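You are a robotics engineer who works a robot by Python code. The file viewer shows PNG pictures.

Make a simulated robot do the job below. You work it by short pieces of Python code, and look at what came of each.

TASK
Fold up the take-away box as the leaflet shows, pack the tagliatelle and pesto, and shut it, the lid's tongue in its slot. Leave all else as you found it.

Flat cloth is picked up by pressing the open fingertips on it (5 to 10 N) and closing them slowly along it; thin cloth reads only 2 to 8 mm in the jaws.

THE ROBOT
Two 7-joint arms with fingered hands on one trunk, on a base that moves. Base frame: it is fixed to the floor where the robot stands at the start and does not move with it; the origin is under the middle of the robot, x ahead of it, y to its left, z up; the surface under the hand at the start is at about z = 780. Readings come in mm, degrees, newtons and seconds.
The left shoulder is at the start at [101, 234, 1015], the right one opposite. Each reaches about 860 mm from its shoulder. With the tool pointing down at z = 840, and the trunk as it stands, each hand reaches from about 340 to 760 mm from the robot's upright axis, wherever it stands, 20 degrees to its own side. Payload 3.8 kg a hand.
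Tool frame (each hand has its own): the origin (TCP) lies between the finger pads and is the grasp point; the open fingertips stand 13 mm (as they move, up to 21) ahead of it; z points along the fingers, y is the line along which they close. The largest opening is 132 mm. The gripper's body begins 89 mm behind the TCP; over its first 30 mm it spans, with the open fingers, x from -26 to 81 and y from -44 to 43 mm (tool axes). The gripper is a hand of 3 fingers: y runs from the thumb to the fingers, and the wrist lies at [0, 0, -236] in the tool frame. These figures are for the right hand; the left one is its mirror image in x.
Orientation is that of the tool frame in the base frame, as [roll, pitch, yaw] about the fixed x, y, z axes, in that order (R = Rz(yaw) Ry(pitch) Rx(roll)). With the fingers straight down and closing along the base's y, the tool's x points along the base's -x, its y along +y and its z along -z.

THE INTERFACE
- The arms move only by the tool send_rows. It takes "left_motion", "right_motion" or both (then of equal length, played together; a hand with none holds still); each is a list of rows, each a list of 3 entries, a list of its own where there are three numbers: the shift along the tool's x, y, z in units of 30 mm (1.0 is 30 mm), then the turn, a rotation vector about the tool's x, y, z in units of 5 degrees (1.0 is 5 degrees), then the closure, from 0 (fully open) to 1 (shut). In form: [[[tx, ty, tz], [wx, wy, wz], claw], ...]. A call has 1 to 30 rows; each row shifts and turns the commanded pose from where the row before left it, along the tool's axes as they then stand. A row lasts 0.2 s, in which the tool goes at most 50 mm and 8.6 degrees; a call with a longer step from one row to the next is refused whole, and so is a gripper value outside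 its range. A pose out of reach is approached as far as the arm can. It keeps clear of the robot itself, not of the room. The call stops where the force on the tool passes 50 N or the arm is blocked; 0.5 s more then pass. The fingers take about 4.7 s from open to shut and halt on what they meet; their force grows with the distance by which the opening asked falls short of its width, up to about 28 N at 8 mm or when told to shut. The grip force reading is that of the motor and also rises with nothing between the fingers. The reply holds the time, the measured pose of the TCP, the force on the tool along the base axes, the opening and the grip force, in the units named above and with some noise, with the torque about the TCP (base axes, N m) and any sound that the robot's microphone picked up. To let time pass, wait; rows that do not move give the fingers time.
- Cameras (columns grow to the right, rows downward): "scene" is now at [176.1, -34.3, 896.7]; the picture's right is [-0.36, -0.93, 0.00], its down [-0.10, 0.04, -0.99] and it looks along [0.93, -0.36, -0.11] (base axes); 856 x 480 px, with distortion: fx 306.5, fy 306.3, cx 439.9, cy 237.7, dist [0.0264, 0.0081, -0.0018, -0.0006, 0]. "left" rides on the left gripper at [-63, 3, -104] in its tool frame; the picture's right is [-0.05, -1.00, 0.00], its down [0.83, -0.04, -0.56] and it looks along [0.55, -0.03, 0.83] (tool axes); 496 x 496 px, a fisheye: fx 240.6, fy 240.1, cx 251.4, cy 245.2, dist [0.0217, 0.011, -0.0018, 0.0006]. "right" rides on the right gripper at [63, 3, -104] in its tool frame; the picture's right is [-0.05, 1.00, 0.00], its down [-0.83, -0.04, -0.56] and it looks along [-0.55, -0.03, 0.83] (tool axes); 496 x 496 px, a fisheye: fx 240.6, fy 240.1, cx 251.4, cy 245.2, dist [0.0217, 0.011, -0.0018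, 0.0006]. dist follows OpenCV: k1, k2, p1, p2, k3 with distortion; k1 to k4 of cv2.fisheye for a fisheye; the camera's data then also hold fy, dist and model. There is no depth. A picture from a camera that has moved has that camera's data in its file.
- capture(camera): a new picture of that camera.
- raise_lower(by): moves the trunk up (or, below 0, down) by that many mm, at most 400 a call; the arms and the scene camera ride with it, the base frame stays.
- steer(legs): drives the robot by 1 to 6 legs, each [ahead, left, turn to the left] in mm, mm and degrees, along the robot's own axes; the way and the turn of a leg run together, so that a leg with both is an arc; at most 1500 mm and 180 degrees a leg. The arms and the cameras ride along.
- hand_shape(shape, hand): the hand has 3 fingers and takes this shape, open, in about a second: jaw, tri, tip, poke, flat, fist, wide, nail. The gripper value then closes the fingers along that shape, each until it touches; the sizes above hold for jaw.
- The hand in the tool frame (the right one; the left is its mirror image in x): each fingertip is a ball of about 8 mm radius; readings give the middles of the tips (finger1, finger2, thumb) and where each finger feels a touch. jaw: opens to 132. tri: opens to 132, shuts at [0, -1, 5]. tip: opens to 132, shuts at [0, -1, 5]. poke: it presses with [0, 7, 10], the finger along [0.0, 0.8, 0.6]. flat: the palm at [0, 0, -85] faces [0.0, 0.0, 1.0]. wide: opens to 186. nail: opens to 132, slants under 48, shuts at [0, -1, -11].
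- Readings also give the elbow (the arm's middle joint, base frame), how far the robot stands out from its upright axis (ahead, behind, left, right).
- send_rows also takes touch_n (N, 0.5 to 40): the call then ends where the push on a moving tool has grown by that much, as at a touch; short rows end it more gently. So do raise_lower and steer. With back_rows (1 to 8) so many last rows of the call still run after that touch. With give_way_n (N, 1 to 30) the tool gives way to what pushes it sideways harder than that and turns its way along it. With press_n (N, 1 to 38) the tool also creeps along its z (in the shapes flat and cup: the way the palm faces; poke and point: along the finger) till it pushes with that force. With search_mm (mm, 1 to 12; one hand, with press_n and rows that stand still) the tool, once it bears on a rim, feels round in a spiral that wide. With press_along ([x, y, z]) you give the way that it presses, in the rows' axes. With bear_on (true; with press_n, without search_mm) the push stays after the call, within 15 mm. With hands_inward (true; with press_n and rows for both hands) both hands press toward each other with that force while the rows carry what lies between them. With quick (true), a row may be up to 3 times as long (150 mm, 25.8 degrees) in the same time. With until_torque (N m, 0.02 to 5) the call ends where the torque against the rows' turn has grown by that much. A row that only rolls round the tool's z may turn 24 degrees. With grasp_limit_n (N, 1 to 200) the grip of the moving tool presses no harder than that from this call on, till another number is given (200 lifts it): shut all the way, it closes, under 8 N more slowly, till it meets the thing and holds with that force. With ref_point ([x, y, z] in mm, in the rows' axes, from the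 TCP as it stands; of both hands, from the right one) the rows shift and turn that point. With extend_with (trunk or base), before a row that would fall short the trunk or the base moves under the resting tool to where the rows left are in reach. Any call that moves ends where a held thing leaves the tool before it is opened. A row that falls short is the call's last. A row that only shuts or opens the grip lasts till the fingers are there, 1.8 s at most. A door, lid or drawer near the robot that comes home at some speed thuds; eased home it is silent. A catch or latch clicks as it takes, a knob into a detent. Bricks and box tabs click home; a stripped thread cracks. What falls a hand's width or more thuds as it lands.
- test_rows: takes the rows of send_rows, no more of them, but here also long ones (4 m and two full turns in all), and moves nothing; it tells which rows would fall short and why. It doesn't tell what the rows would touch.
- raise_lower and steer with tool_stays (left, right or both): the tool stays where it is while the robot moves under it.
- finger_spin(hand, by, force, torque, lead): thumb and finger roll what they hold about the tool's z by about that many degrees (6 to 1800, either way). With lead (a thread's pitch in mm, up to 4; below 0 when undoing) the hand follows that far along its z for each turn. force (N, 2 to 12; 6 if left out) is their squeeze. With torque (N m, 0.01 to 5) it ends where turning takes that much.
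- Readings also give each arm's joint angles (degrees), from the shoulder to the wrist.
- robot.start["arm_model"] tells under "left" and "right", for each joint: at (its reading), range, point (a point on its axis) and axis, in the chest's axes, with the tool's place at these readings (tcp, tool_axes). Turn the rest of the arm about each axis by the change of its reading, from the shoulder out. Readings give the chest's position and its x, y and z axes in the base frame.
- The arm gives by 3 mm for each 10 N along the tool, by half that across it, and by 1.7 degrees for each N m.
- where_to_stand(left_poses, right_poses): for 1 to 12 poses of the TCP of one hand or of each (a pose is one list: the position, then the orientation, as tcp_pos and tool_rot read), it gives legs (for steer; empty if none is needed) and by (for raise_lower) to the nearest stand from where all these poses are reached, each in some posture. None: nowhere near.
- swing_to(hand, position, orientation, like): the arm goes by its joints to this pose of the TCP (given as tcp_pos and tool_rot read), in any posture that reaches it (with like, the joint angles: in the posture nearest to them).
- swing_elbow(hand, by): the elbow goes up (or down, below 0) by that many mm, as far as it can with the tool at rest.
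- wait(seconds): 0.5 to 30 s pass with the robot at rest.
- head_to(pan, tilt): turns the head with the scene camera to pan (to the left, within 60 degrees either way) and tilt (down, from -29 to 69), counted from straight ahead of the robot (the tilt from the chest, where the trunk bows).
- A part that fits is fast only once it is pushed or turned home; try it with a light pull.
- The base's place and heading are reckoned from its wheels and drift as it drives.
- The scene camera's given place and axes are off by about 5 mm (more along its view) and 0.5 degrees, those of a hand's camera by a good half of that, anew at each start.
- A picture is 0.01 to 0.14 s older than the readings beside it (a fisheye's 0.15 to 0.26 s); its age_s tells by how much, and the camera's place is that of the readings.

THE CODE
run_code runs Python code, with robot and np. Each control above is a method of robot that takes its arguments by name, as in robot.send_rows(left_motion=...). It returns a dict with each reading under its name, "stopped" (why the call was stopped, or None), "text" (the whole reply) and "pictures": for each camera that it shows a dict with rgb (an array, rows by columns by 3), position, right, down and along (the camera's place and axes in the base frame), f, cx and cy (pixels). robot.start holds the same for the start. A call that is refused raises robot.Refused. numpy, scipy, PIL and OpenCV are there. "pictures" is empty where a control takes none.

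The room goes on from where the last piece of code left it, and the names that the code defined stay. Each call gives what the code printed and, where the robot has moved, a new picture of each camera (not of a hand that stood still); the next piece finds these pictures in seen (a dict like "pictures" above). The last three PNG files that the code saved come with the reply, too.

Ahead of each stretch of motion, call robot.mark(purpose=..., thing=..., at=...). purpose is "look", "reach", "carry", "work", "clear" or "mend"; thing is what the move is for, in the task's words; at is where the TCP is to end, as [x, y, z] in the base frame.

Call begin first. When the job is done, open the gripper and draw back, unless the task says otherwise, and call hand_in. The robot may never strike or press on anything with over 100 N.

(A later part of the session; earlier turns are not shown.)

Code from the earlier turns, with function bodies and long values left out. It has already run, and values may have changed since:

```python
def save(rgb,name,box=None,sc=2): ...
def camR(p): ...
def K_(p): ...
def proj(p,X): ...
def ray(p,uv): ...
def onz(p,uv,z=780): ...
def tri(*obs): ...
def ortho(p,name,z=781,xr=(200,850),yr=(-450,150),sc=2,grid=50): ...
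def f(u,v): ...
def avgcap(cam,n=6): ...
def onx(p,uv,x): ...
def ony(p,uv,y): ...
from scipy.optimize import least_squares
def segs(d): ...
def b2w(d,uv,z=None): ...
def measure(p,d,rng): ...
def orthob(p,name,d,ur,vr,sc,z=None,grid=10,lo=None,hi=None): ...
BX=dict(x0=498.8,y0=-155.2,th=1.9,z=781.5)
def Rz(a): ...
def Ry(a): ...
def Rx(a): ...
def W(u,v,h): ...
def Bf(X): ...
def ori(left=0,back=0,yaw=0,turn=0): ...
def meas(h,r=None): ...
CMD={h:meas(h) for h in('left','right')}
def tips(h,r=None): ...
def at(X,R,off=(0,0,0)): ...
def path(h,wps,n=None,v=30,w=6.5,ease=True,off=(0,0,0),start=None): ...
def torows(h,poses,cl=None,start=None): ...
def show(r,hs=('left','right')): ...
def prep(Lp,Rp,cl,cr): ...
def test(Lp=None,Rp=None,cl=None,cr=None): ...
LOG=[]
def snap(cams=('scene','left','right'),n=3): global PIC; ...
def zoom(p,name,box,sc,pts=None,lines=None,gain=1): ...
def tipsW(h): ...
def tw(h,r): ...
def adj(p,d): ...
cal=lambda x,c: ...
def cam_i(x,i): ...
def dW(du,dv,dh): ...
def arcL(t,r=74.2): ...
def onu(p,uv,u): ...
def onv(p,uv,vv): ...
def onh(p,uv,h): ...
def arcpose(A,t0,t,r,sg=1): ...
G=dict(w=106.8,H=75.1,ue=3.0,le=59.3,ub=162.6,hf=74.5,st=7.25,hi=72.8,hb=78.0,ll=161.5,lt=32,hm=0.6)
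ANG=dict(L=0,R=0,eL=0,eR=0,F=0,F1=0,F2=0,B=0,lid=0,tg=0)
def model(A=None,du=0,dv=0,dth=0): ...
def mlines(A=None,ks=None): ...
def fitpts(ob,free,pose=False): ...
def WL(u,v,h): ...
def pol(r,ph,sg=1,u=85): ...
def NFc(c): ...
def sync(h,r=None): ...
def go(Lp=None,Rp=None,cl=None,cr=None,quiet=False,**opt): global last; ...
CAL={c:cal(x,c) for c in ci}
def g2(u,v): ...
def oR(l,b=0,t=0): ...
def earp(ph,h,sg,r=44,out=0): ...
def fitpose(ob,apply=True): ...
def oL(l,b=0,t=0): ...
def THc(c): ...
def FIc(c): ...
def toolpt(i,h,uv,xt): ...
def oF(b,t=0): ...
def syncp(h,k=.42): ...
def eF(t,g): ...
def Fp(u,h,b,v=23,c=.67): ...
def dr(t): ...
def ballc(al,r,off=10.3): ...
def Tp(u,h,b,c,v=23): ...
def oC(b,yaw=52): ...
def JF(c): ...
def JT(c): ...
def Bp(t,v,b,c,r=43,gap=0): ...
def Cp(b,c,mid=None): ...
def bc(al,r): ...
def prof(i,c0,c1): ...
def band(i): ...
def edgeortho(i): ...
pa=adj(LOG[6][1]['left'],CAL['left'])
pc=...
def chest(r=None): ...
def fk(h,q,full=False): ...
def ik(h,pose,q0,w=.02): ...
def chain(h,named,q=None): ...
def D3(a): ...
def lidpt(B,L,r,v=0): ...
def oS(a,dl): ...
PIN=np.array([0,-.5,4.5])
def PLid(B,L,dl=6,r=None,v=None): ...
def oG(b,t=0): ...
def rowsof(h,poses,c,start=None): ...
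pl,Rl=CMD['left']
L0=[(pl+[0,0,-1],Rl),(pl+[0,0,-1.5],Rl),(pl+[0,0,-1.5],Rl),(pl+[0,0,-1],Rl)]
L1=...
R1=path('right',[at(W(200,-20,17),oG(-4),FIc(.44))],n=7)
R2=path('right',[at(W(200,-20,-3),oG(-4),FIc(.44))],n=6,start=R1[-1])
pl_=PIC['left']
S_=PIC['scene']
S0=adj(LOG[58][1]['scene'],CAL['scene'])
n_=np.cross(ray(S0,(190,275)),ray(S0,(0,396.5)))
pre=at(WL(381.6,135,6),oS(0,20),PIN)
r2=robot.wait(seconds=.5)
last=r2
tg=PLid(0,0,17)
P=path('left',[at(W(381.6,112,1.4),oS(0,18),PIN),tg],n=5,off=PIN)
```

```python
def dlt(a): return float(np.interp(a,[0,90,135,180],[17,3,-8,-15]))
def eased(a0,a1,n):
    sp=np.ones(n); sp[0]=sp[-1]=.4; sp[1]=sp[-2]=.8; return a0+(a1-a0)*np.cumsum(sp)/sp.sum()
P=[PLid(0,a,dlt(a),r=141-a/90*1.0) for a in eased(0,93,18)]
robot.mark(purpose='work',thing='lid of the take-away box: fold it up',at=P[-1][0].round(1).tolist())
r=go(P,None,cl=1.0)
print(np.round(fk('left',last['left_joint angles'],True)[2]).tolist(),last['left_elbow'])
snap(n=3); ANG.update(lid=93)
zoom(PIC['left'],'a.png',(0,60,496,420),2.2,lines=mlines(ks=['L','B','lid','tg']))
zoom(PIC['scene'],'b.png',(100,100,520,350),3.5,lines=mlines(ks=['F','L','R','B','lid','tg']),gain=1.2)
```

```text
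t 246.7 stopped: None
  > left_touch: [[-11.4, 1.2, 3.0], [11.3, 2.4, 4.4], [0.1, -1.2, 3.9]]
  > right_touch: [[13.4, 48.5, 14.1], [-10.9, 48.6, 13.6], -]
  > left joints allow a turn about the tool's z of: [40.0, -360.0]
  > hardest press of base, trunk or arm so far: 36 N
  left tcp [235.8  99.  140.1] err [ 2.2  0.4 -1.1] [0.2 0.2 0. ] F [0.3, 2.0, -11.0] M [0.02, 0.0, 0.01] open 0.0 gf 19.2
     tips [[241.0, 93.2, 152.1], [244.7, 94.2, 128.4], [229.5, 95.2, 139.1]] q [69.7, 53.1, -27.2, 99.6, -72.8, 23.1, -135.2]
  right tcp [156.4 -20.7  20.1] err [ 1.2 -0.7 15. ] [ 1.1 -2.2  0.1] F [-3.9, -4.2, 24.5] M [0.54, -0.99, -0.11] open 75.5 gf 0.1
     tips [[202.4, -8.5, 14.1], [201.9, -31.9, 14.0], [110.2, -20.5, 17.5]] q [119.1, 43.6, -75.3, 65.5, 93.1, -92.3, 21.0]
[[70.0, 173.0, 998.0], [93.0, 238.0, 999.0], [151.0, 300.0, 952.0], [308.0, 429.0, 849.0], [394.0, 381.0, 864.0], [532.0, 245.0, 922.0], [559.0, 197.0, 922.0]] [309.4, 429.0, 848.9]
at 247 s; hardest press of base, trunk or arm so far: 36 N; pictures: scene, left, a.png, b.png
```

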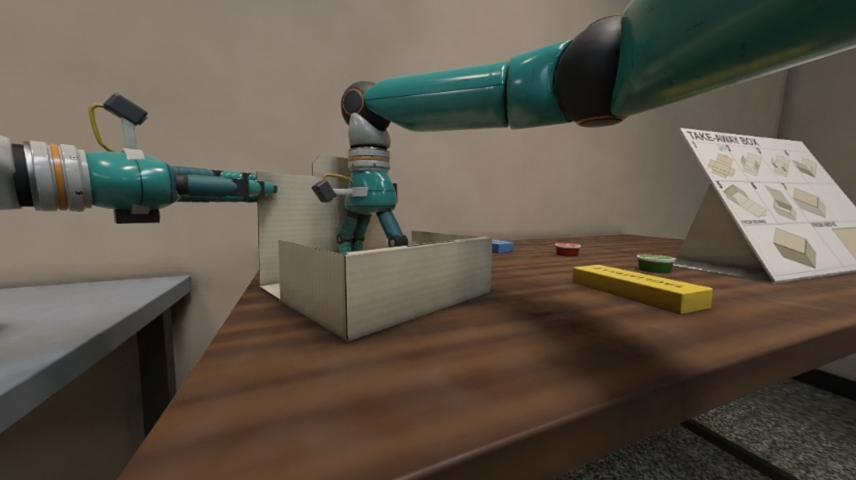

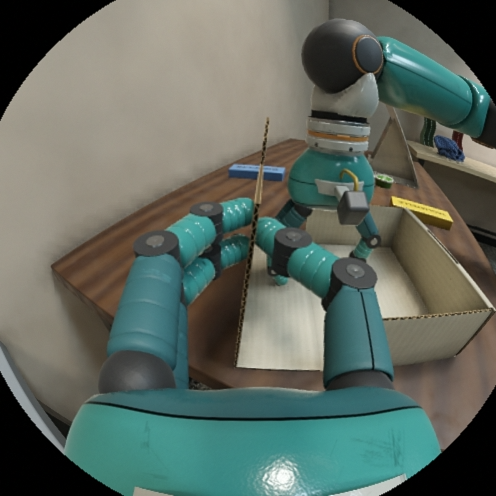

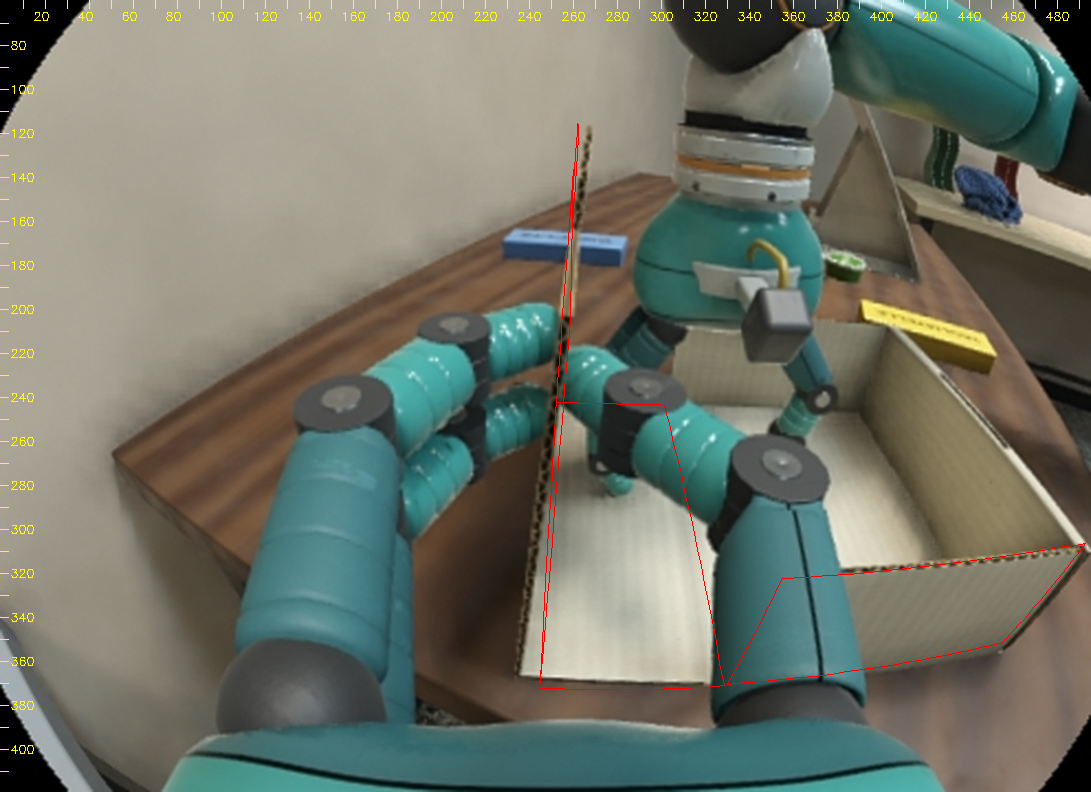

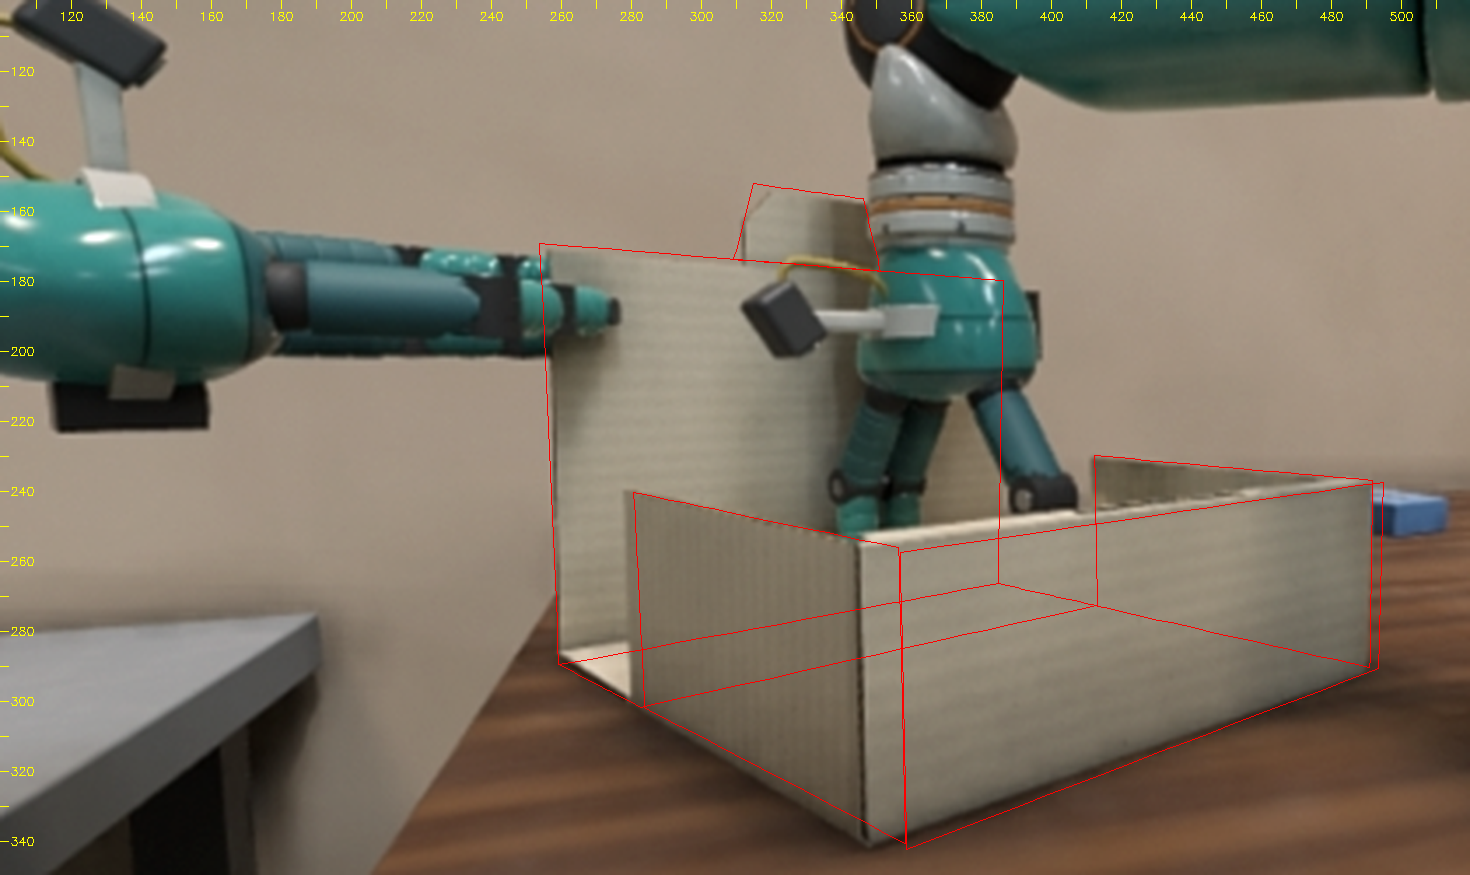

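```python
zoom(PIC['left'],'a.png',(220,100,320,230),8,gain=1.2)
zoom(PIC['left'],'b.png',(220,290,496,385),5,gain=1.2)
def fitall(ob,free,apply=False,prior={}):
    base=dict(du=0,dv=0,dth=0,B=ANG['B'],L=ANG['lid'],T=ANG['tg'],hb=G['hb'],ll=G['ll'],lt=G['lt'])
    def pt(s,X):
        if isinstance(X[0],str):
            k,r_,v=X; p=np.array([G['ub'],v,G['hm']])+s['hb']*D3(s['B'])
            if k in('E','T'): p=p+s['ll']*D3(s['B']+s['L'])
            if k=='T': p=p+(s['lt']+r_)*D3(s['B']+s['L']+s['T'])
            X=p
        return W(*(Rz(s['dth'])@np.array(X,float)+[s['du'],s['dv'],0]))
    def res(x):
        s={**base,**dict(zip(free,x))}
        return np.concatenate([proj(PIC[c],pt(s,X))[0]-uv for c,X,uv in ob]+[[(s[k]-m)/sd] for k,(m,sd) in prior.items()])
    o=least_squares(res,[base[k] for k in free]); s={**base,**dict(zip(free,o.x))}
    print({k:round(float(s[k]),1) for k in free},o.fun.round(1))
    if apply:
        O=W(s['du'],s['dv'],0); BX.update(x0=float(O[0]),y0=float(O[1]),th=float(BX['th']+s['dth']))
        ANG.update(B=float(s['B']),lid=float(s['L']),tg=float(s['T'])); G.update(hb=float(s['hb']),ll=float(s['ll']),lt=float(s['lt'])); print(BX)
    return s
ob=[('scene',(-.5,108.4,.8),(347.5,341)),('scene',(0,108.4,76.8),(345.5,254)),('scene',(-.5,-108.4,.8),(491,291)),('scene',(0,-108.4,76.8),(491.3,237)),
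('scene',(160,106.5,76.5),(278,240)),('scene',(160,107.5,2),(280,300)),('scene',('H',0,106.8),(259,286.5)),('scene',('E',0,106.8),(256.5,171)),('scene',('E',0,34),(312,175)),
('left',('H',0,106.8),(236.5,367)),('left',('E',0,106.8),(256,203)),('left',(0,108.4,1),(456,355)),('left',(160,-105,76.5),(306,206))]
s=fitall(ob,['du','dv','dth','B','L','hb','ll'])
X,e=tri((PIC['left'],(267,117)),(PIC['scene'],(321,153.5)));print(Bf(X),e)
X,e=tri((PIC['left'],(256,203)),(PIC['scene'],(256.5,171)));print(Bf(X),e)
X,e=tri((PIC['left'],(236.5,367)),(PIC['scene'],(259,286.5)));print(Bf(X),e)
```

```text
{'du': 6.0, 'dv': 4.6, 'dth': -1.7, 'B': 2.0, 'L': 93.4, 'hb': 76.8, 'll': 159.6} [ 0.8  0.6  0.3  1.7 -0.8  0.3 -0.1 -0.3  0.3 -0.3  0.5 -0.   0.6 -0.4 -0.7 -1.2 -0.4 -0.8 -0.1  0.6  0.1  0.8 -2.4  2.1  1.6 -5.3]
[227.39  17.61 195.8 ] [1.5, 1.5]
[233.58 103.59 162.2 ] [0.7, 0.7]
[248.48 104.36   3.9 ] [0.7, 0.7]
at 247 s; hardest press of base, trunk or arm so far: 36 N; pictures: a.png, b.png
```

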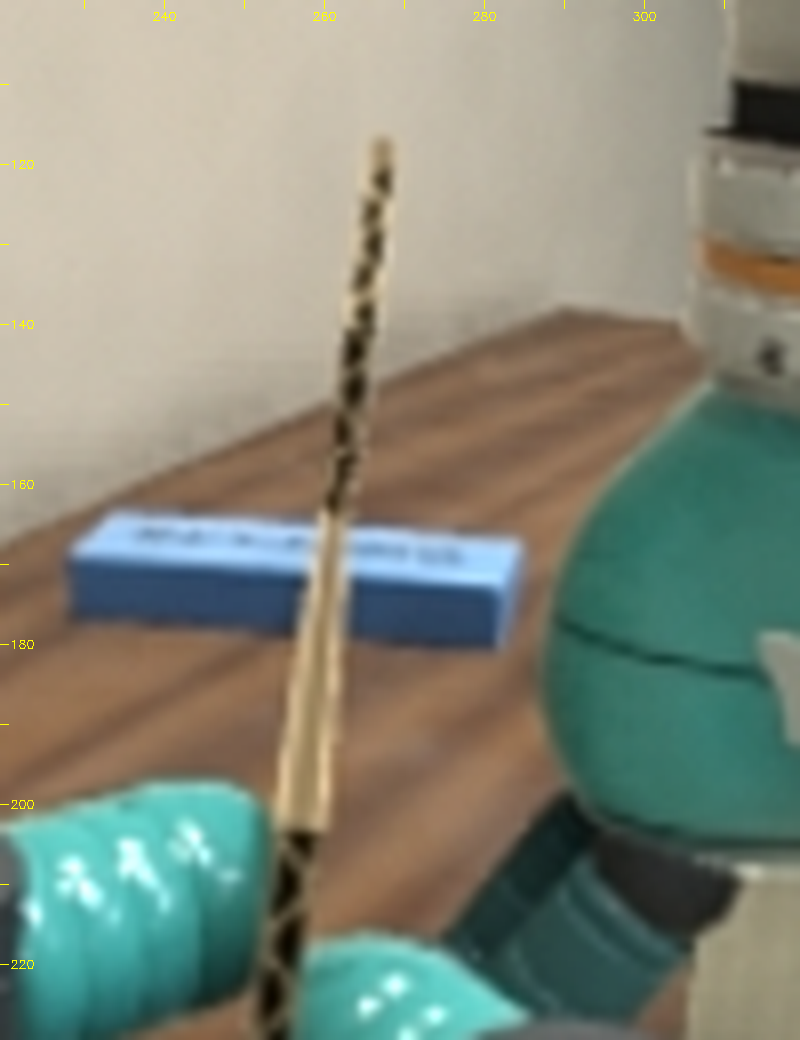

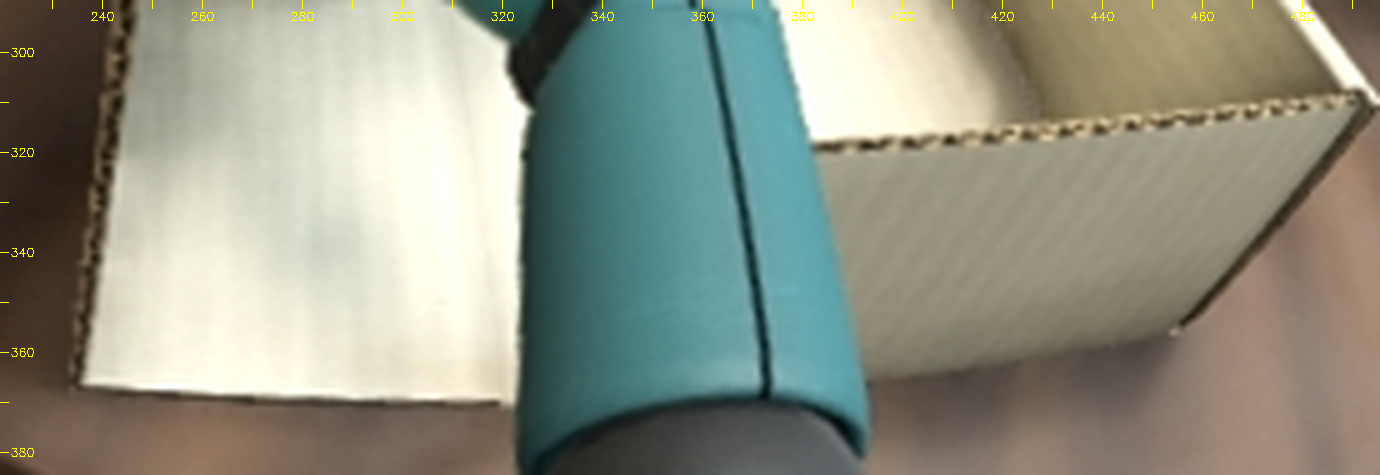

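```python
s=fitall(ob,['du','dv','dth','B','L','hb','ll'],apply=True)
DL=np.array([0,0,-2.4]); RP=136.2; VP=96
print(Bf(CMD['left'][0]+CMD['left'][1]@PIN), Bf(CMD['right'][0]+CMD['right'][1]@FIc(.44)))
a0=96.5
LA=path('left',[PLid(0,a0,dlt(a0),r=RP-2)],n=3,off=PIN)
top=at(W(122,4,182),oG(22),THc(.44)); hov=at(W(122,8,150),oG(5),THc(.44))
RA=[CMD['right']]+path('right',[at(W(192,-20,30),oG(-2),FIc(.44)),at(W(182,-12,120),oG(9),FIc(.44)),top],n=11,off=FIc(.44))
LB=[LA[-1]]*7+[PLid(0,a,dlt(a),r=RP-np.interp(a,[100,135],[2,1])) for a in eased(a0,135,9)]
RB=[top]*4+path('right',[hov],n=5,start=top,off=THc(.44))
LP=LA+LB; RPa=RA+RB
for i,(pp,RR) in enumerate(RPa):
    lp=LP[min(i,len(LP)-1)]; q_=Bf(lp[0]+lp[1]@PIN)-lidpt(0,0,0); o_=[]
    for off in (FIc(.44),THc(.44)):
        t_=Bf(pp+RR@off)-lidpt(0,0,0); o_+=[round(np.degrees(np.arctan2(t_[2],t_[0]))),round(np.hypot(t_[0],t_[2]))]
    print(i,round(np.degrees(np.arctan2(q_[2],q_[0]))),o_)
test(LP,RPa,cl=1.0)
```

```text
{'du': 6.0, 'dv': 4.6, 'dth': -1.7, 'B': 2.0, 'L': 93.4, 'hb': 76.8, 'll': 159.6} [ 0.8  0.6  0.3  1.7 -0.8  0.3 -0.1 -0.3  0.3 -0.3  0.5 -0.   0.6 -0.4 -0.7 -1.2 -0.4 -0.8 -0.1  0.6  0.1  0.8 -2.4  2.1  1.6 -5.3]
{'x0': 486.1849087365765, 'y0': -148.17017323424915, 'th': 25.496447261831435, 'z': 782.4}
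[224.56  96.1  141.17] [194.69 -18.84  -3.  ]
0 96 [-174, 45, 179, 134]
1 96 [173, 46, 175, 136]
2 97 [149, 55, 167, 141]
3 97 [135, 71, 160, 149]
4 97 [126, 90, 154, 159]
5 97 [121, 111, 149, 170]
6 97 [116, 131, 144, 180]
7 97 [112, 150, 140, 189]
8 97 [108, 169, 135, 197]
9 97 [104, 188, 130, 204]
10 99 [100, 207, 125, 212]
11 103 [99, 216, 123, 215]
12 108 [99, 216, 123, 215]
13 114 [99, 216, 123, 215]
14 119 [99, 216, 123, 215]
15 124 [99, 216, 123, 215]
16 129 [99, 209, 124, 212]
17 134 [99, 194, 125, 206]
18 136 [99, 180, 126, 199]
19 136 [100, 165, 128, 192]
20 136 [100, 158, 128, 189]
every row is in reach
left fingertips at the last pose, as now bent (base frame): [[573.0, -3.0, 889.0], [589.0, 5.0, 874.0], [571.0, 1.0, 872.0]]
right fingertips at the last pose, as now bent (base frame): [[668.0, -39.0, 936.0], [678.0, -61.0, 936.0], [590.0, -89.0, 929.0]]
at 247 s; hardest press of base, trunk or arm so far: 36 N; pictures: scene
```

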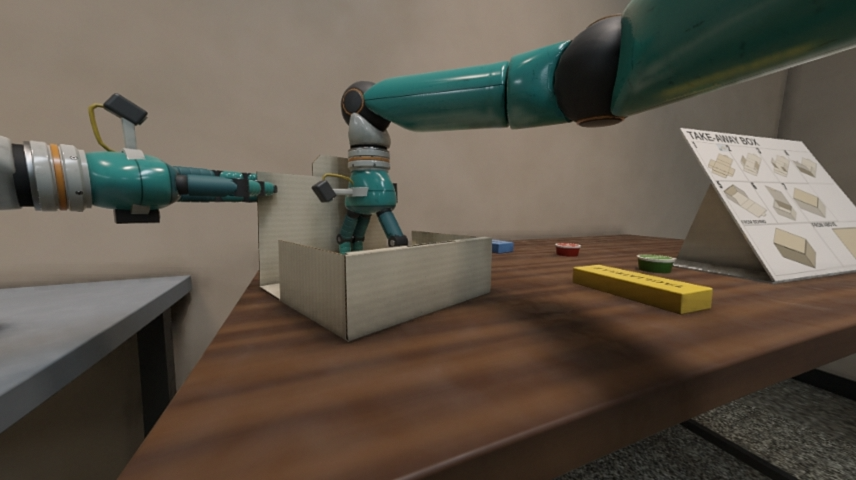

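```python
print(onz(pa,(40,349),739).round(0),onz(pa,(80,347.5),739).round(0),onz(pc,(12,106),739).round(0))
def dlt(a): return float(np.interp(a,[0,93,135,180],[17,2.3,-12,-15]))
LB=[LA[-1]]*7+[PLid(0,a,dlt(a),r=RP-np.interp(a,[100,135],[2,1])) for a in eased(a0,135,9)]
LP=LA+LB
robot.mark(purpose='work',thing='lid of the take-away box: crease it past square',at=LP[-1][0].round(1).tolist())
r=go(LP,RPa,cl=1.0)
print(np.round(fk('left',last['left_joint angles'],True)[2]).tolist(),last['left_elbow'])
snap(n=3); ANG.update(lid=135,B=0)
zoom(PIC['left'],'a.png',(0,60,496,420),2.6,lines=mlines(ks=['L','B','lid','tg']))
zoom(PIC['scene'],'b.png',(220,150,520,350),5,lines=mlines(ks=['F','L','R','B','lid','tg']),gain=1.2)
zoom(PIC['right'],'c.png',(0,0,496,420),2.2,lines=mlines(ks=['L','R','F1','lid','tg']))
```

```text
[347. 295. 739.] [349. 220. 739.] [349. 203. 739.]
t 251.4 stopped: None
  > left_touch: [[-10.9, 1.4, 5.4], [11.7, 2.3, 4.9], [-0.2, -2.3, 2.3]]
  > left joints allow a turn about the tool's z of: [0.0, -360.0]
  > right joints allow a turn about the tool's z of: [150.0, -190.0]
  > hardest press of base, trunk or arm so far: 36 N
  left tcp [148.5  99.2  98.2] err [ 3.7 -1.1  2.6] [-0.5  0.8  0.1] F [-0.5, 0.3, 1.4] M [-0.08, -0.03, 0.04] open 0.0 gf 19.7
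     tips [[143.8, 93.3, 109.7], [161.0, 94.2, 94.0], [142.4, 97.5, 92.4]] q [61.5, 36.2, -10.6, 104.6, -89.1, 52.8, -172.4]
  right tcp [164.7   8.7 156.1] err [-1.5  0.7 -1.8] [ 0.1 -0.3  0.3] F [-0.1, 1.0, 0.1] M [0.02, -0.03, 0.01] open 75.6 gf 0.0
     tips [[210.0, 21.4, 155.3], [210.0, -1.9, 155.1], [119.1, 8.8, 148.0]] q [131.4, 44.1, -71.5, 65.0, 96.4, -98.9, 25.5]
[[70.0, 174.0, 997.0], [91.0, 240.0, 997.0], [142.0, 283.0, 926.0], [285.0, 371.0, 773.0], [371.0, 332.0, 805.0], [509.0, 229.0, 912.0], [525.0, 177.0, 904.0]] [285.0, 370.5, 771.4]
at 251 s; hardest press of base, trunk or arm so far: 36 N; pictures: scene, right, left, a.png, b.png, c.png
```

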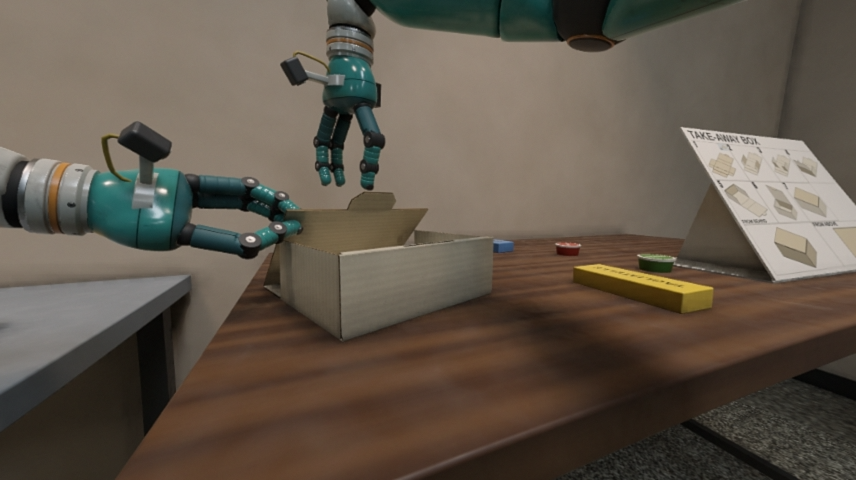

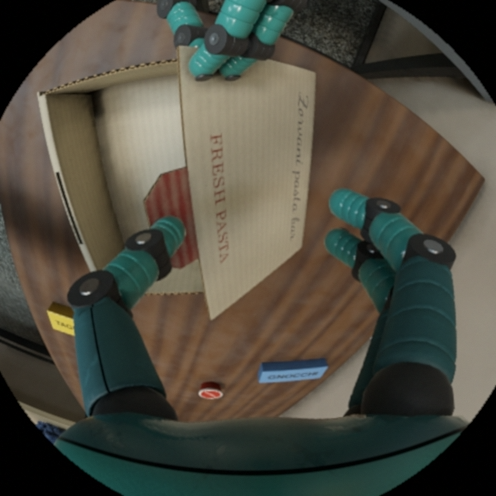

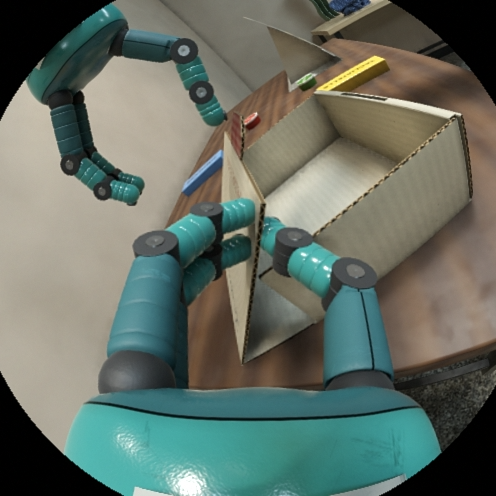

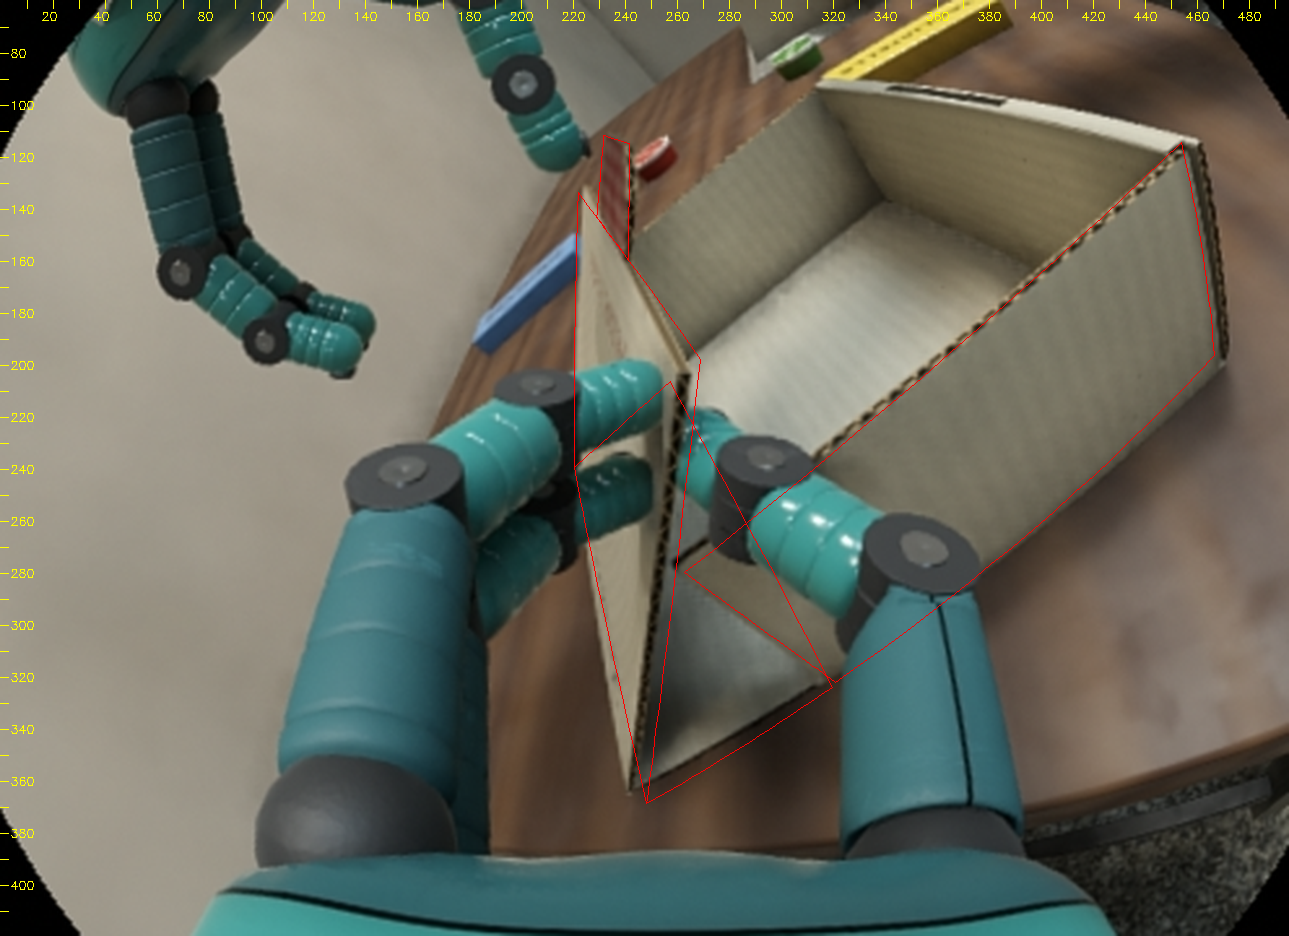

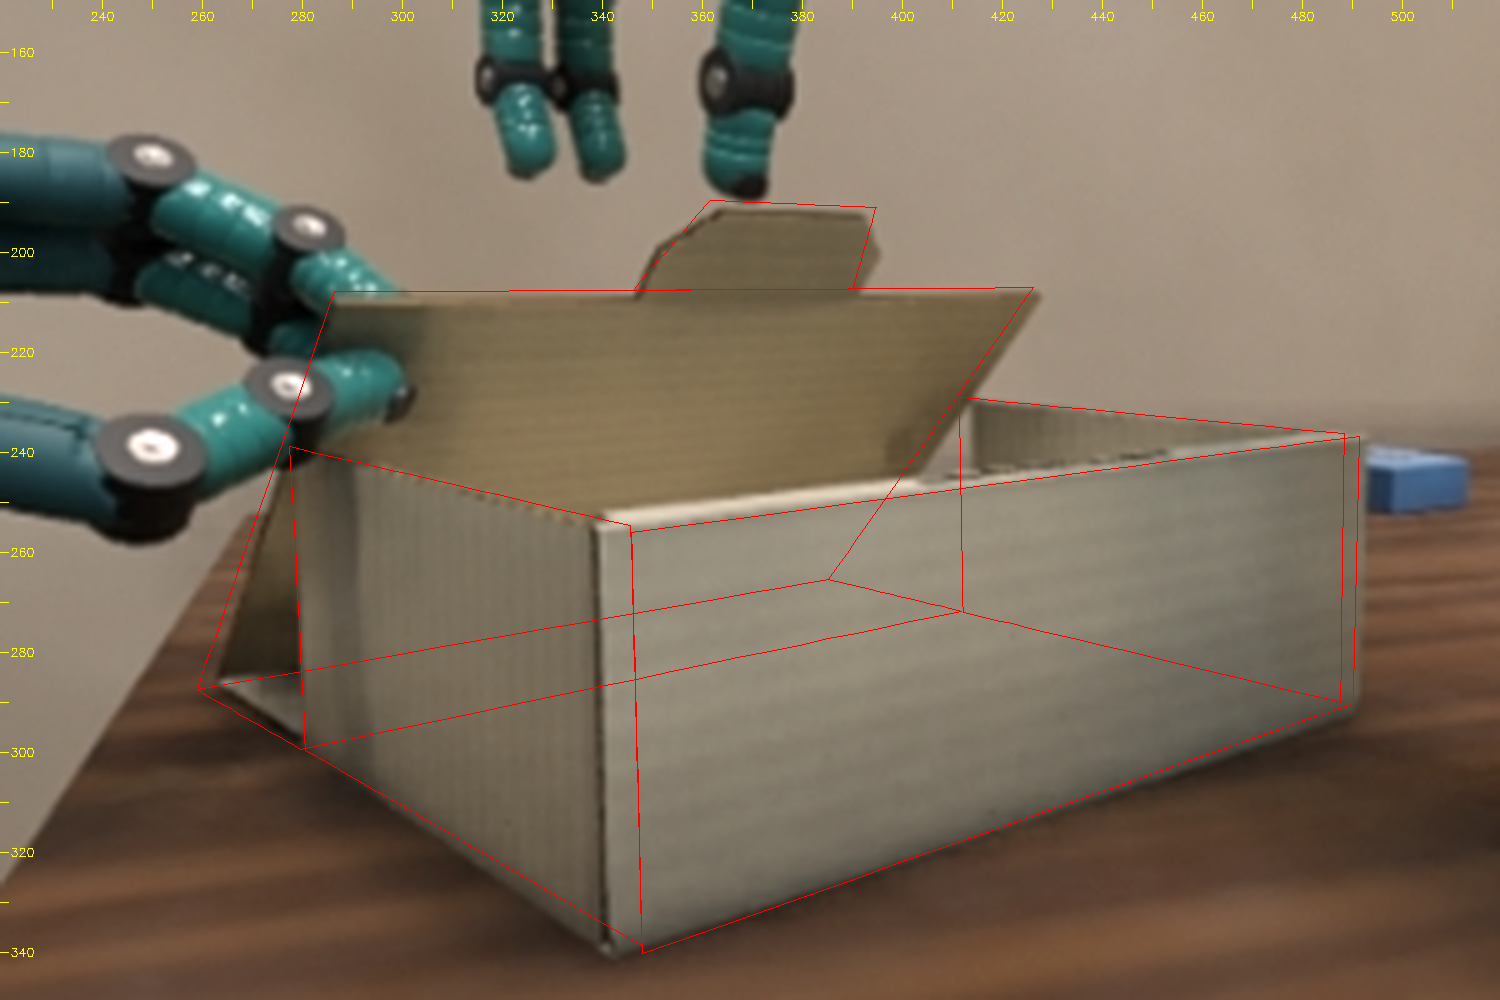

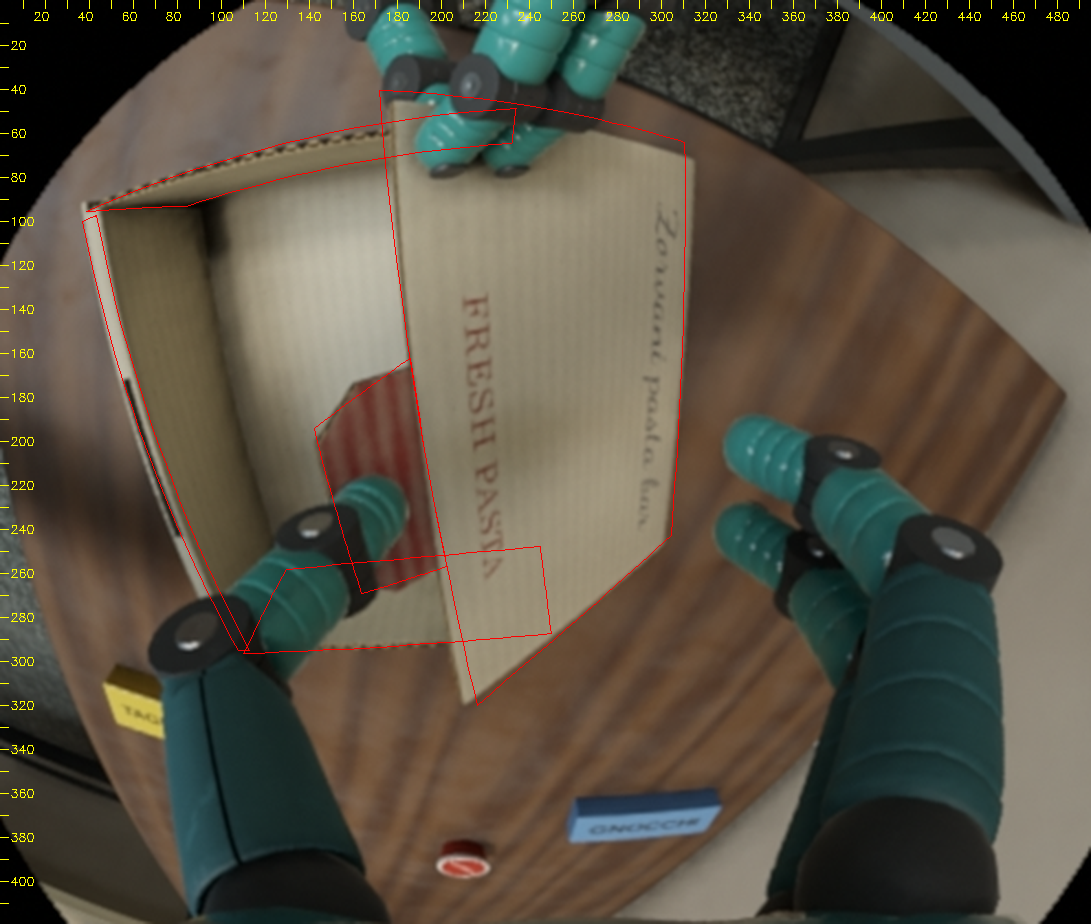

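```python
ob=[('scene',(-.5,108.4,.8),(342,341)),('scene',(0,108.4,76.8),(339.5,253.5)),('scene',(-.5,-108.4,.8),(491.5,292)),('scene',(0,-108.4,76.8),(492.5,237)),
('scene',(160,106.5,76.5),(277.5,239)),('scene',(160,107.5,2),(280,297.5)),('scene',('H',0,106.8),(263,286)),('scene',('E',0,106.8),(286,210)),('scene',('E',0,-106.8),(427.5,208)),('scene',('E',0,34),(347,209.5)),('scene',('T',0,22),(364,191.5)),('scene',('T',0,-22),(392,192.5)),
('left',('H',0,106.8),(242.5,364)),('left',('E',0,106.8),(263,203)),('left',('E',0,-106.8),(224,131)),('left',(0,108.4,1),(471,199)),('left',(0,108.4,76.8),(460,114)),('left',(0,-108.4,76.8),(314,91)),
('right',('E',0,106.8),(178,45)),('right',('E',0,-106.8),(210.5,319)),('right',('H',0,106.8),(314,72)),('right',('H',0,-106.8),(302,245)),('right',(0,108.4,76.8),(38,92))]
s=fitall(ob,['du','dv','dth','B','L','hb','ll','lt'],apply=True)
E=lidpt(s['B'],s['L'],s['ll']); print(E,tips('right')[2],tips('left').round(1))
X,e=tri((PIC['right'],(186,166)),(PIC['scene'],(347,209.5)),(PIC['left'],(242,160)));print(Bf(X),e)
X,e=tri((PIC['right'],(142.5,200)),(PIC['scene'],(364,191.5)),(PIC['left'],(243,115)));print(Bf(X),e)
X,e=tri((PIC['right'],(168,231)),(PIC['scene'],(366.5,182.5)),(PIC['left'],(213,115.5)));print('thumb',Bf(X),e)
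```

```text
{'du': -0.5, 'dv': 3.3, 'dth': -2.1, 'B': -0.0, 'L': 135.6, 'hb': 77.9, 'll': 159.3, 'lt': 30.6} [ 0.9  0.1  0.7  1.4  0.2 -0.1  0.3 -0.5  1.9 -0.5  1.6  0.8 -0.1  0.   1.2 -1.   0.8 -0.1  0.5 -0.9  0.2  0.3  0.9  0.3  1.   0.8  0.9 -0.4  1.1  1.  -0.1  0.6 -0.4  1.9  1.2  0.7  0.8 -1.5  1.5
  0.6  0.8 -1.8 -0.2  1.  -0.3 -1.9]
{'x0': 484.286787778251, 'y0': -145.42258875420657, 'th': 23.41753133524798, 'z': 782.4}
[126.74   0.   112.89] [119.31   9.82 148.05] [[140.9  95.2 109.7]
 [158.1  96.7  94. ]
 [139.4  99.3  92.4]]
[125.79  34.25 112.5 ] [0.8, 1.1, 0.5]
[102.71  23.   135.2 ] [0.5, 0.8, 0.3]
thumb [118.77   9.5  148.4 ] [1.0, 1.4, 1.0]
at 251 s; hardest press of base, trunk or arm so far: 36 N; pictures: none, as the robot has not moved
```

```python
E=np.array([126.4,13,112.7]); aL=135.6
CMD['right']=meas('right')
def TGp(tau,rho=20,o=9.5,b=None): 
    t=aL+tau; return at(W(*(E+rho*D3(t)+o*D3(t-90))),oG(np.interp(tau,[0,60,150],[4,4,12]) if b is None else b),THc(.44))
lp=(CMD['left'][0]+[0,0,-5.5],CMD['left'][1])
robot.mark(purpose='work',thing="lid's tongue: bend it",at=TGp(150)[0].round(1).tolist())
r=go(path('left',[lp],n=3),path('right',[TGp(0,o=12.5)],n=3,off=THc(.44)),cl=1.0,quiet=True); print(r['left_force'],r['right_force'],[l for l in r['text'].split('\n') if 'leant' in l])
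r=go(None,[TGp(t) for t in np.linspace(8,150,16)],touch_n=9)
snap(n=3); ANG.update(tg=150)
zoom(PIC['left'],'a.png',(160,60,360,260),5,lines=mlines(ks=['tg']))
zoom(PIC['scene'],'b.png',(220,150,520,350),5,lines=mlines(ks=['F','L','R','B','lid','tg']),gain=1.2)
```

```text
[0.1, -1.6, 5.1] [0.4, 0.6, -0.8] []
t 256.2 stopped: None
  > left_touch: [[-11.3, 0.6, 5.7], [11.8, 2.0, 4.7], [0.1, -1.8, 2.6]]
  > right_touch: [-, -, [0.4, -38.8, 5.2]]
  > right joints allow a turn about the tool's z of: [130.0, -200.0]
  > hardest press of base, trunk or arm so far: 36 N
  left tcp [144.1 100.3  95.5] err [ 2.3 -1.9  5.4] [-0.6  0.5  0.1] F [-0.3, -1.0, 4.6] M [-0.1, -0.06, -0.01] open 0.0 gf 19.9
     tips [[139.1, 94.3, 107.5], [156.8, 95.7, 91.4], [138.0, 98.4, 89.7]] q [60.6, 34.1, -8.9, 104.3, -90.2, 54.6, -173.5]
  right tcp [163.9  14.  105.2] err [-1.7  1.   1.1] [-0.1  0.5 -0.1] F [-1.4, -1.0, 1.0] M [-0.03, 0.08, 0.0] open 74.5 gf 0.1
     tips [[209.1, 26.3, 109.3], [208.9, 3.0, 109.0], [119.3, 14.4, 92.3]] q [125.0, 49.1, -72.2, 79.0, 91.2, -88.4, 35.0]
at 256 s; hardest press of base, trunk or arm so far: 36 N; pictures: scene, right, a.png, b.png
```

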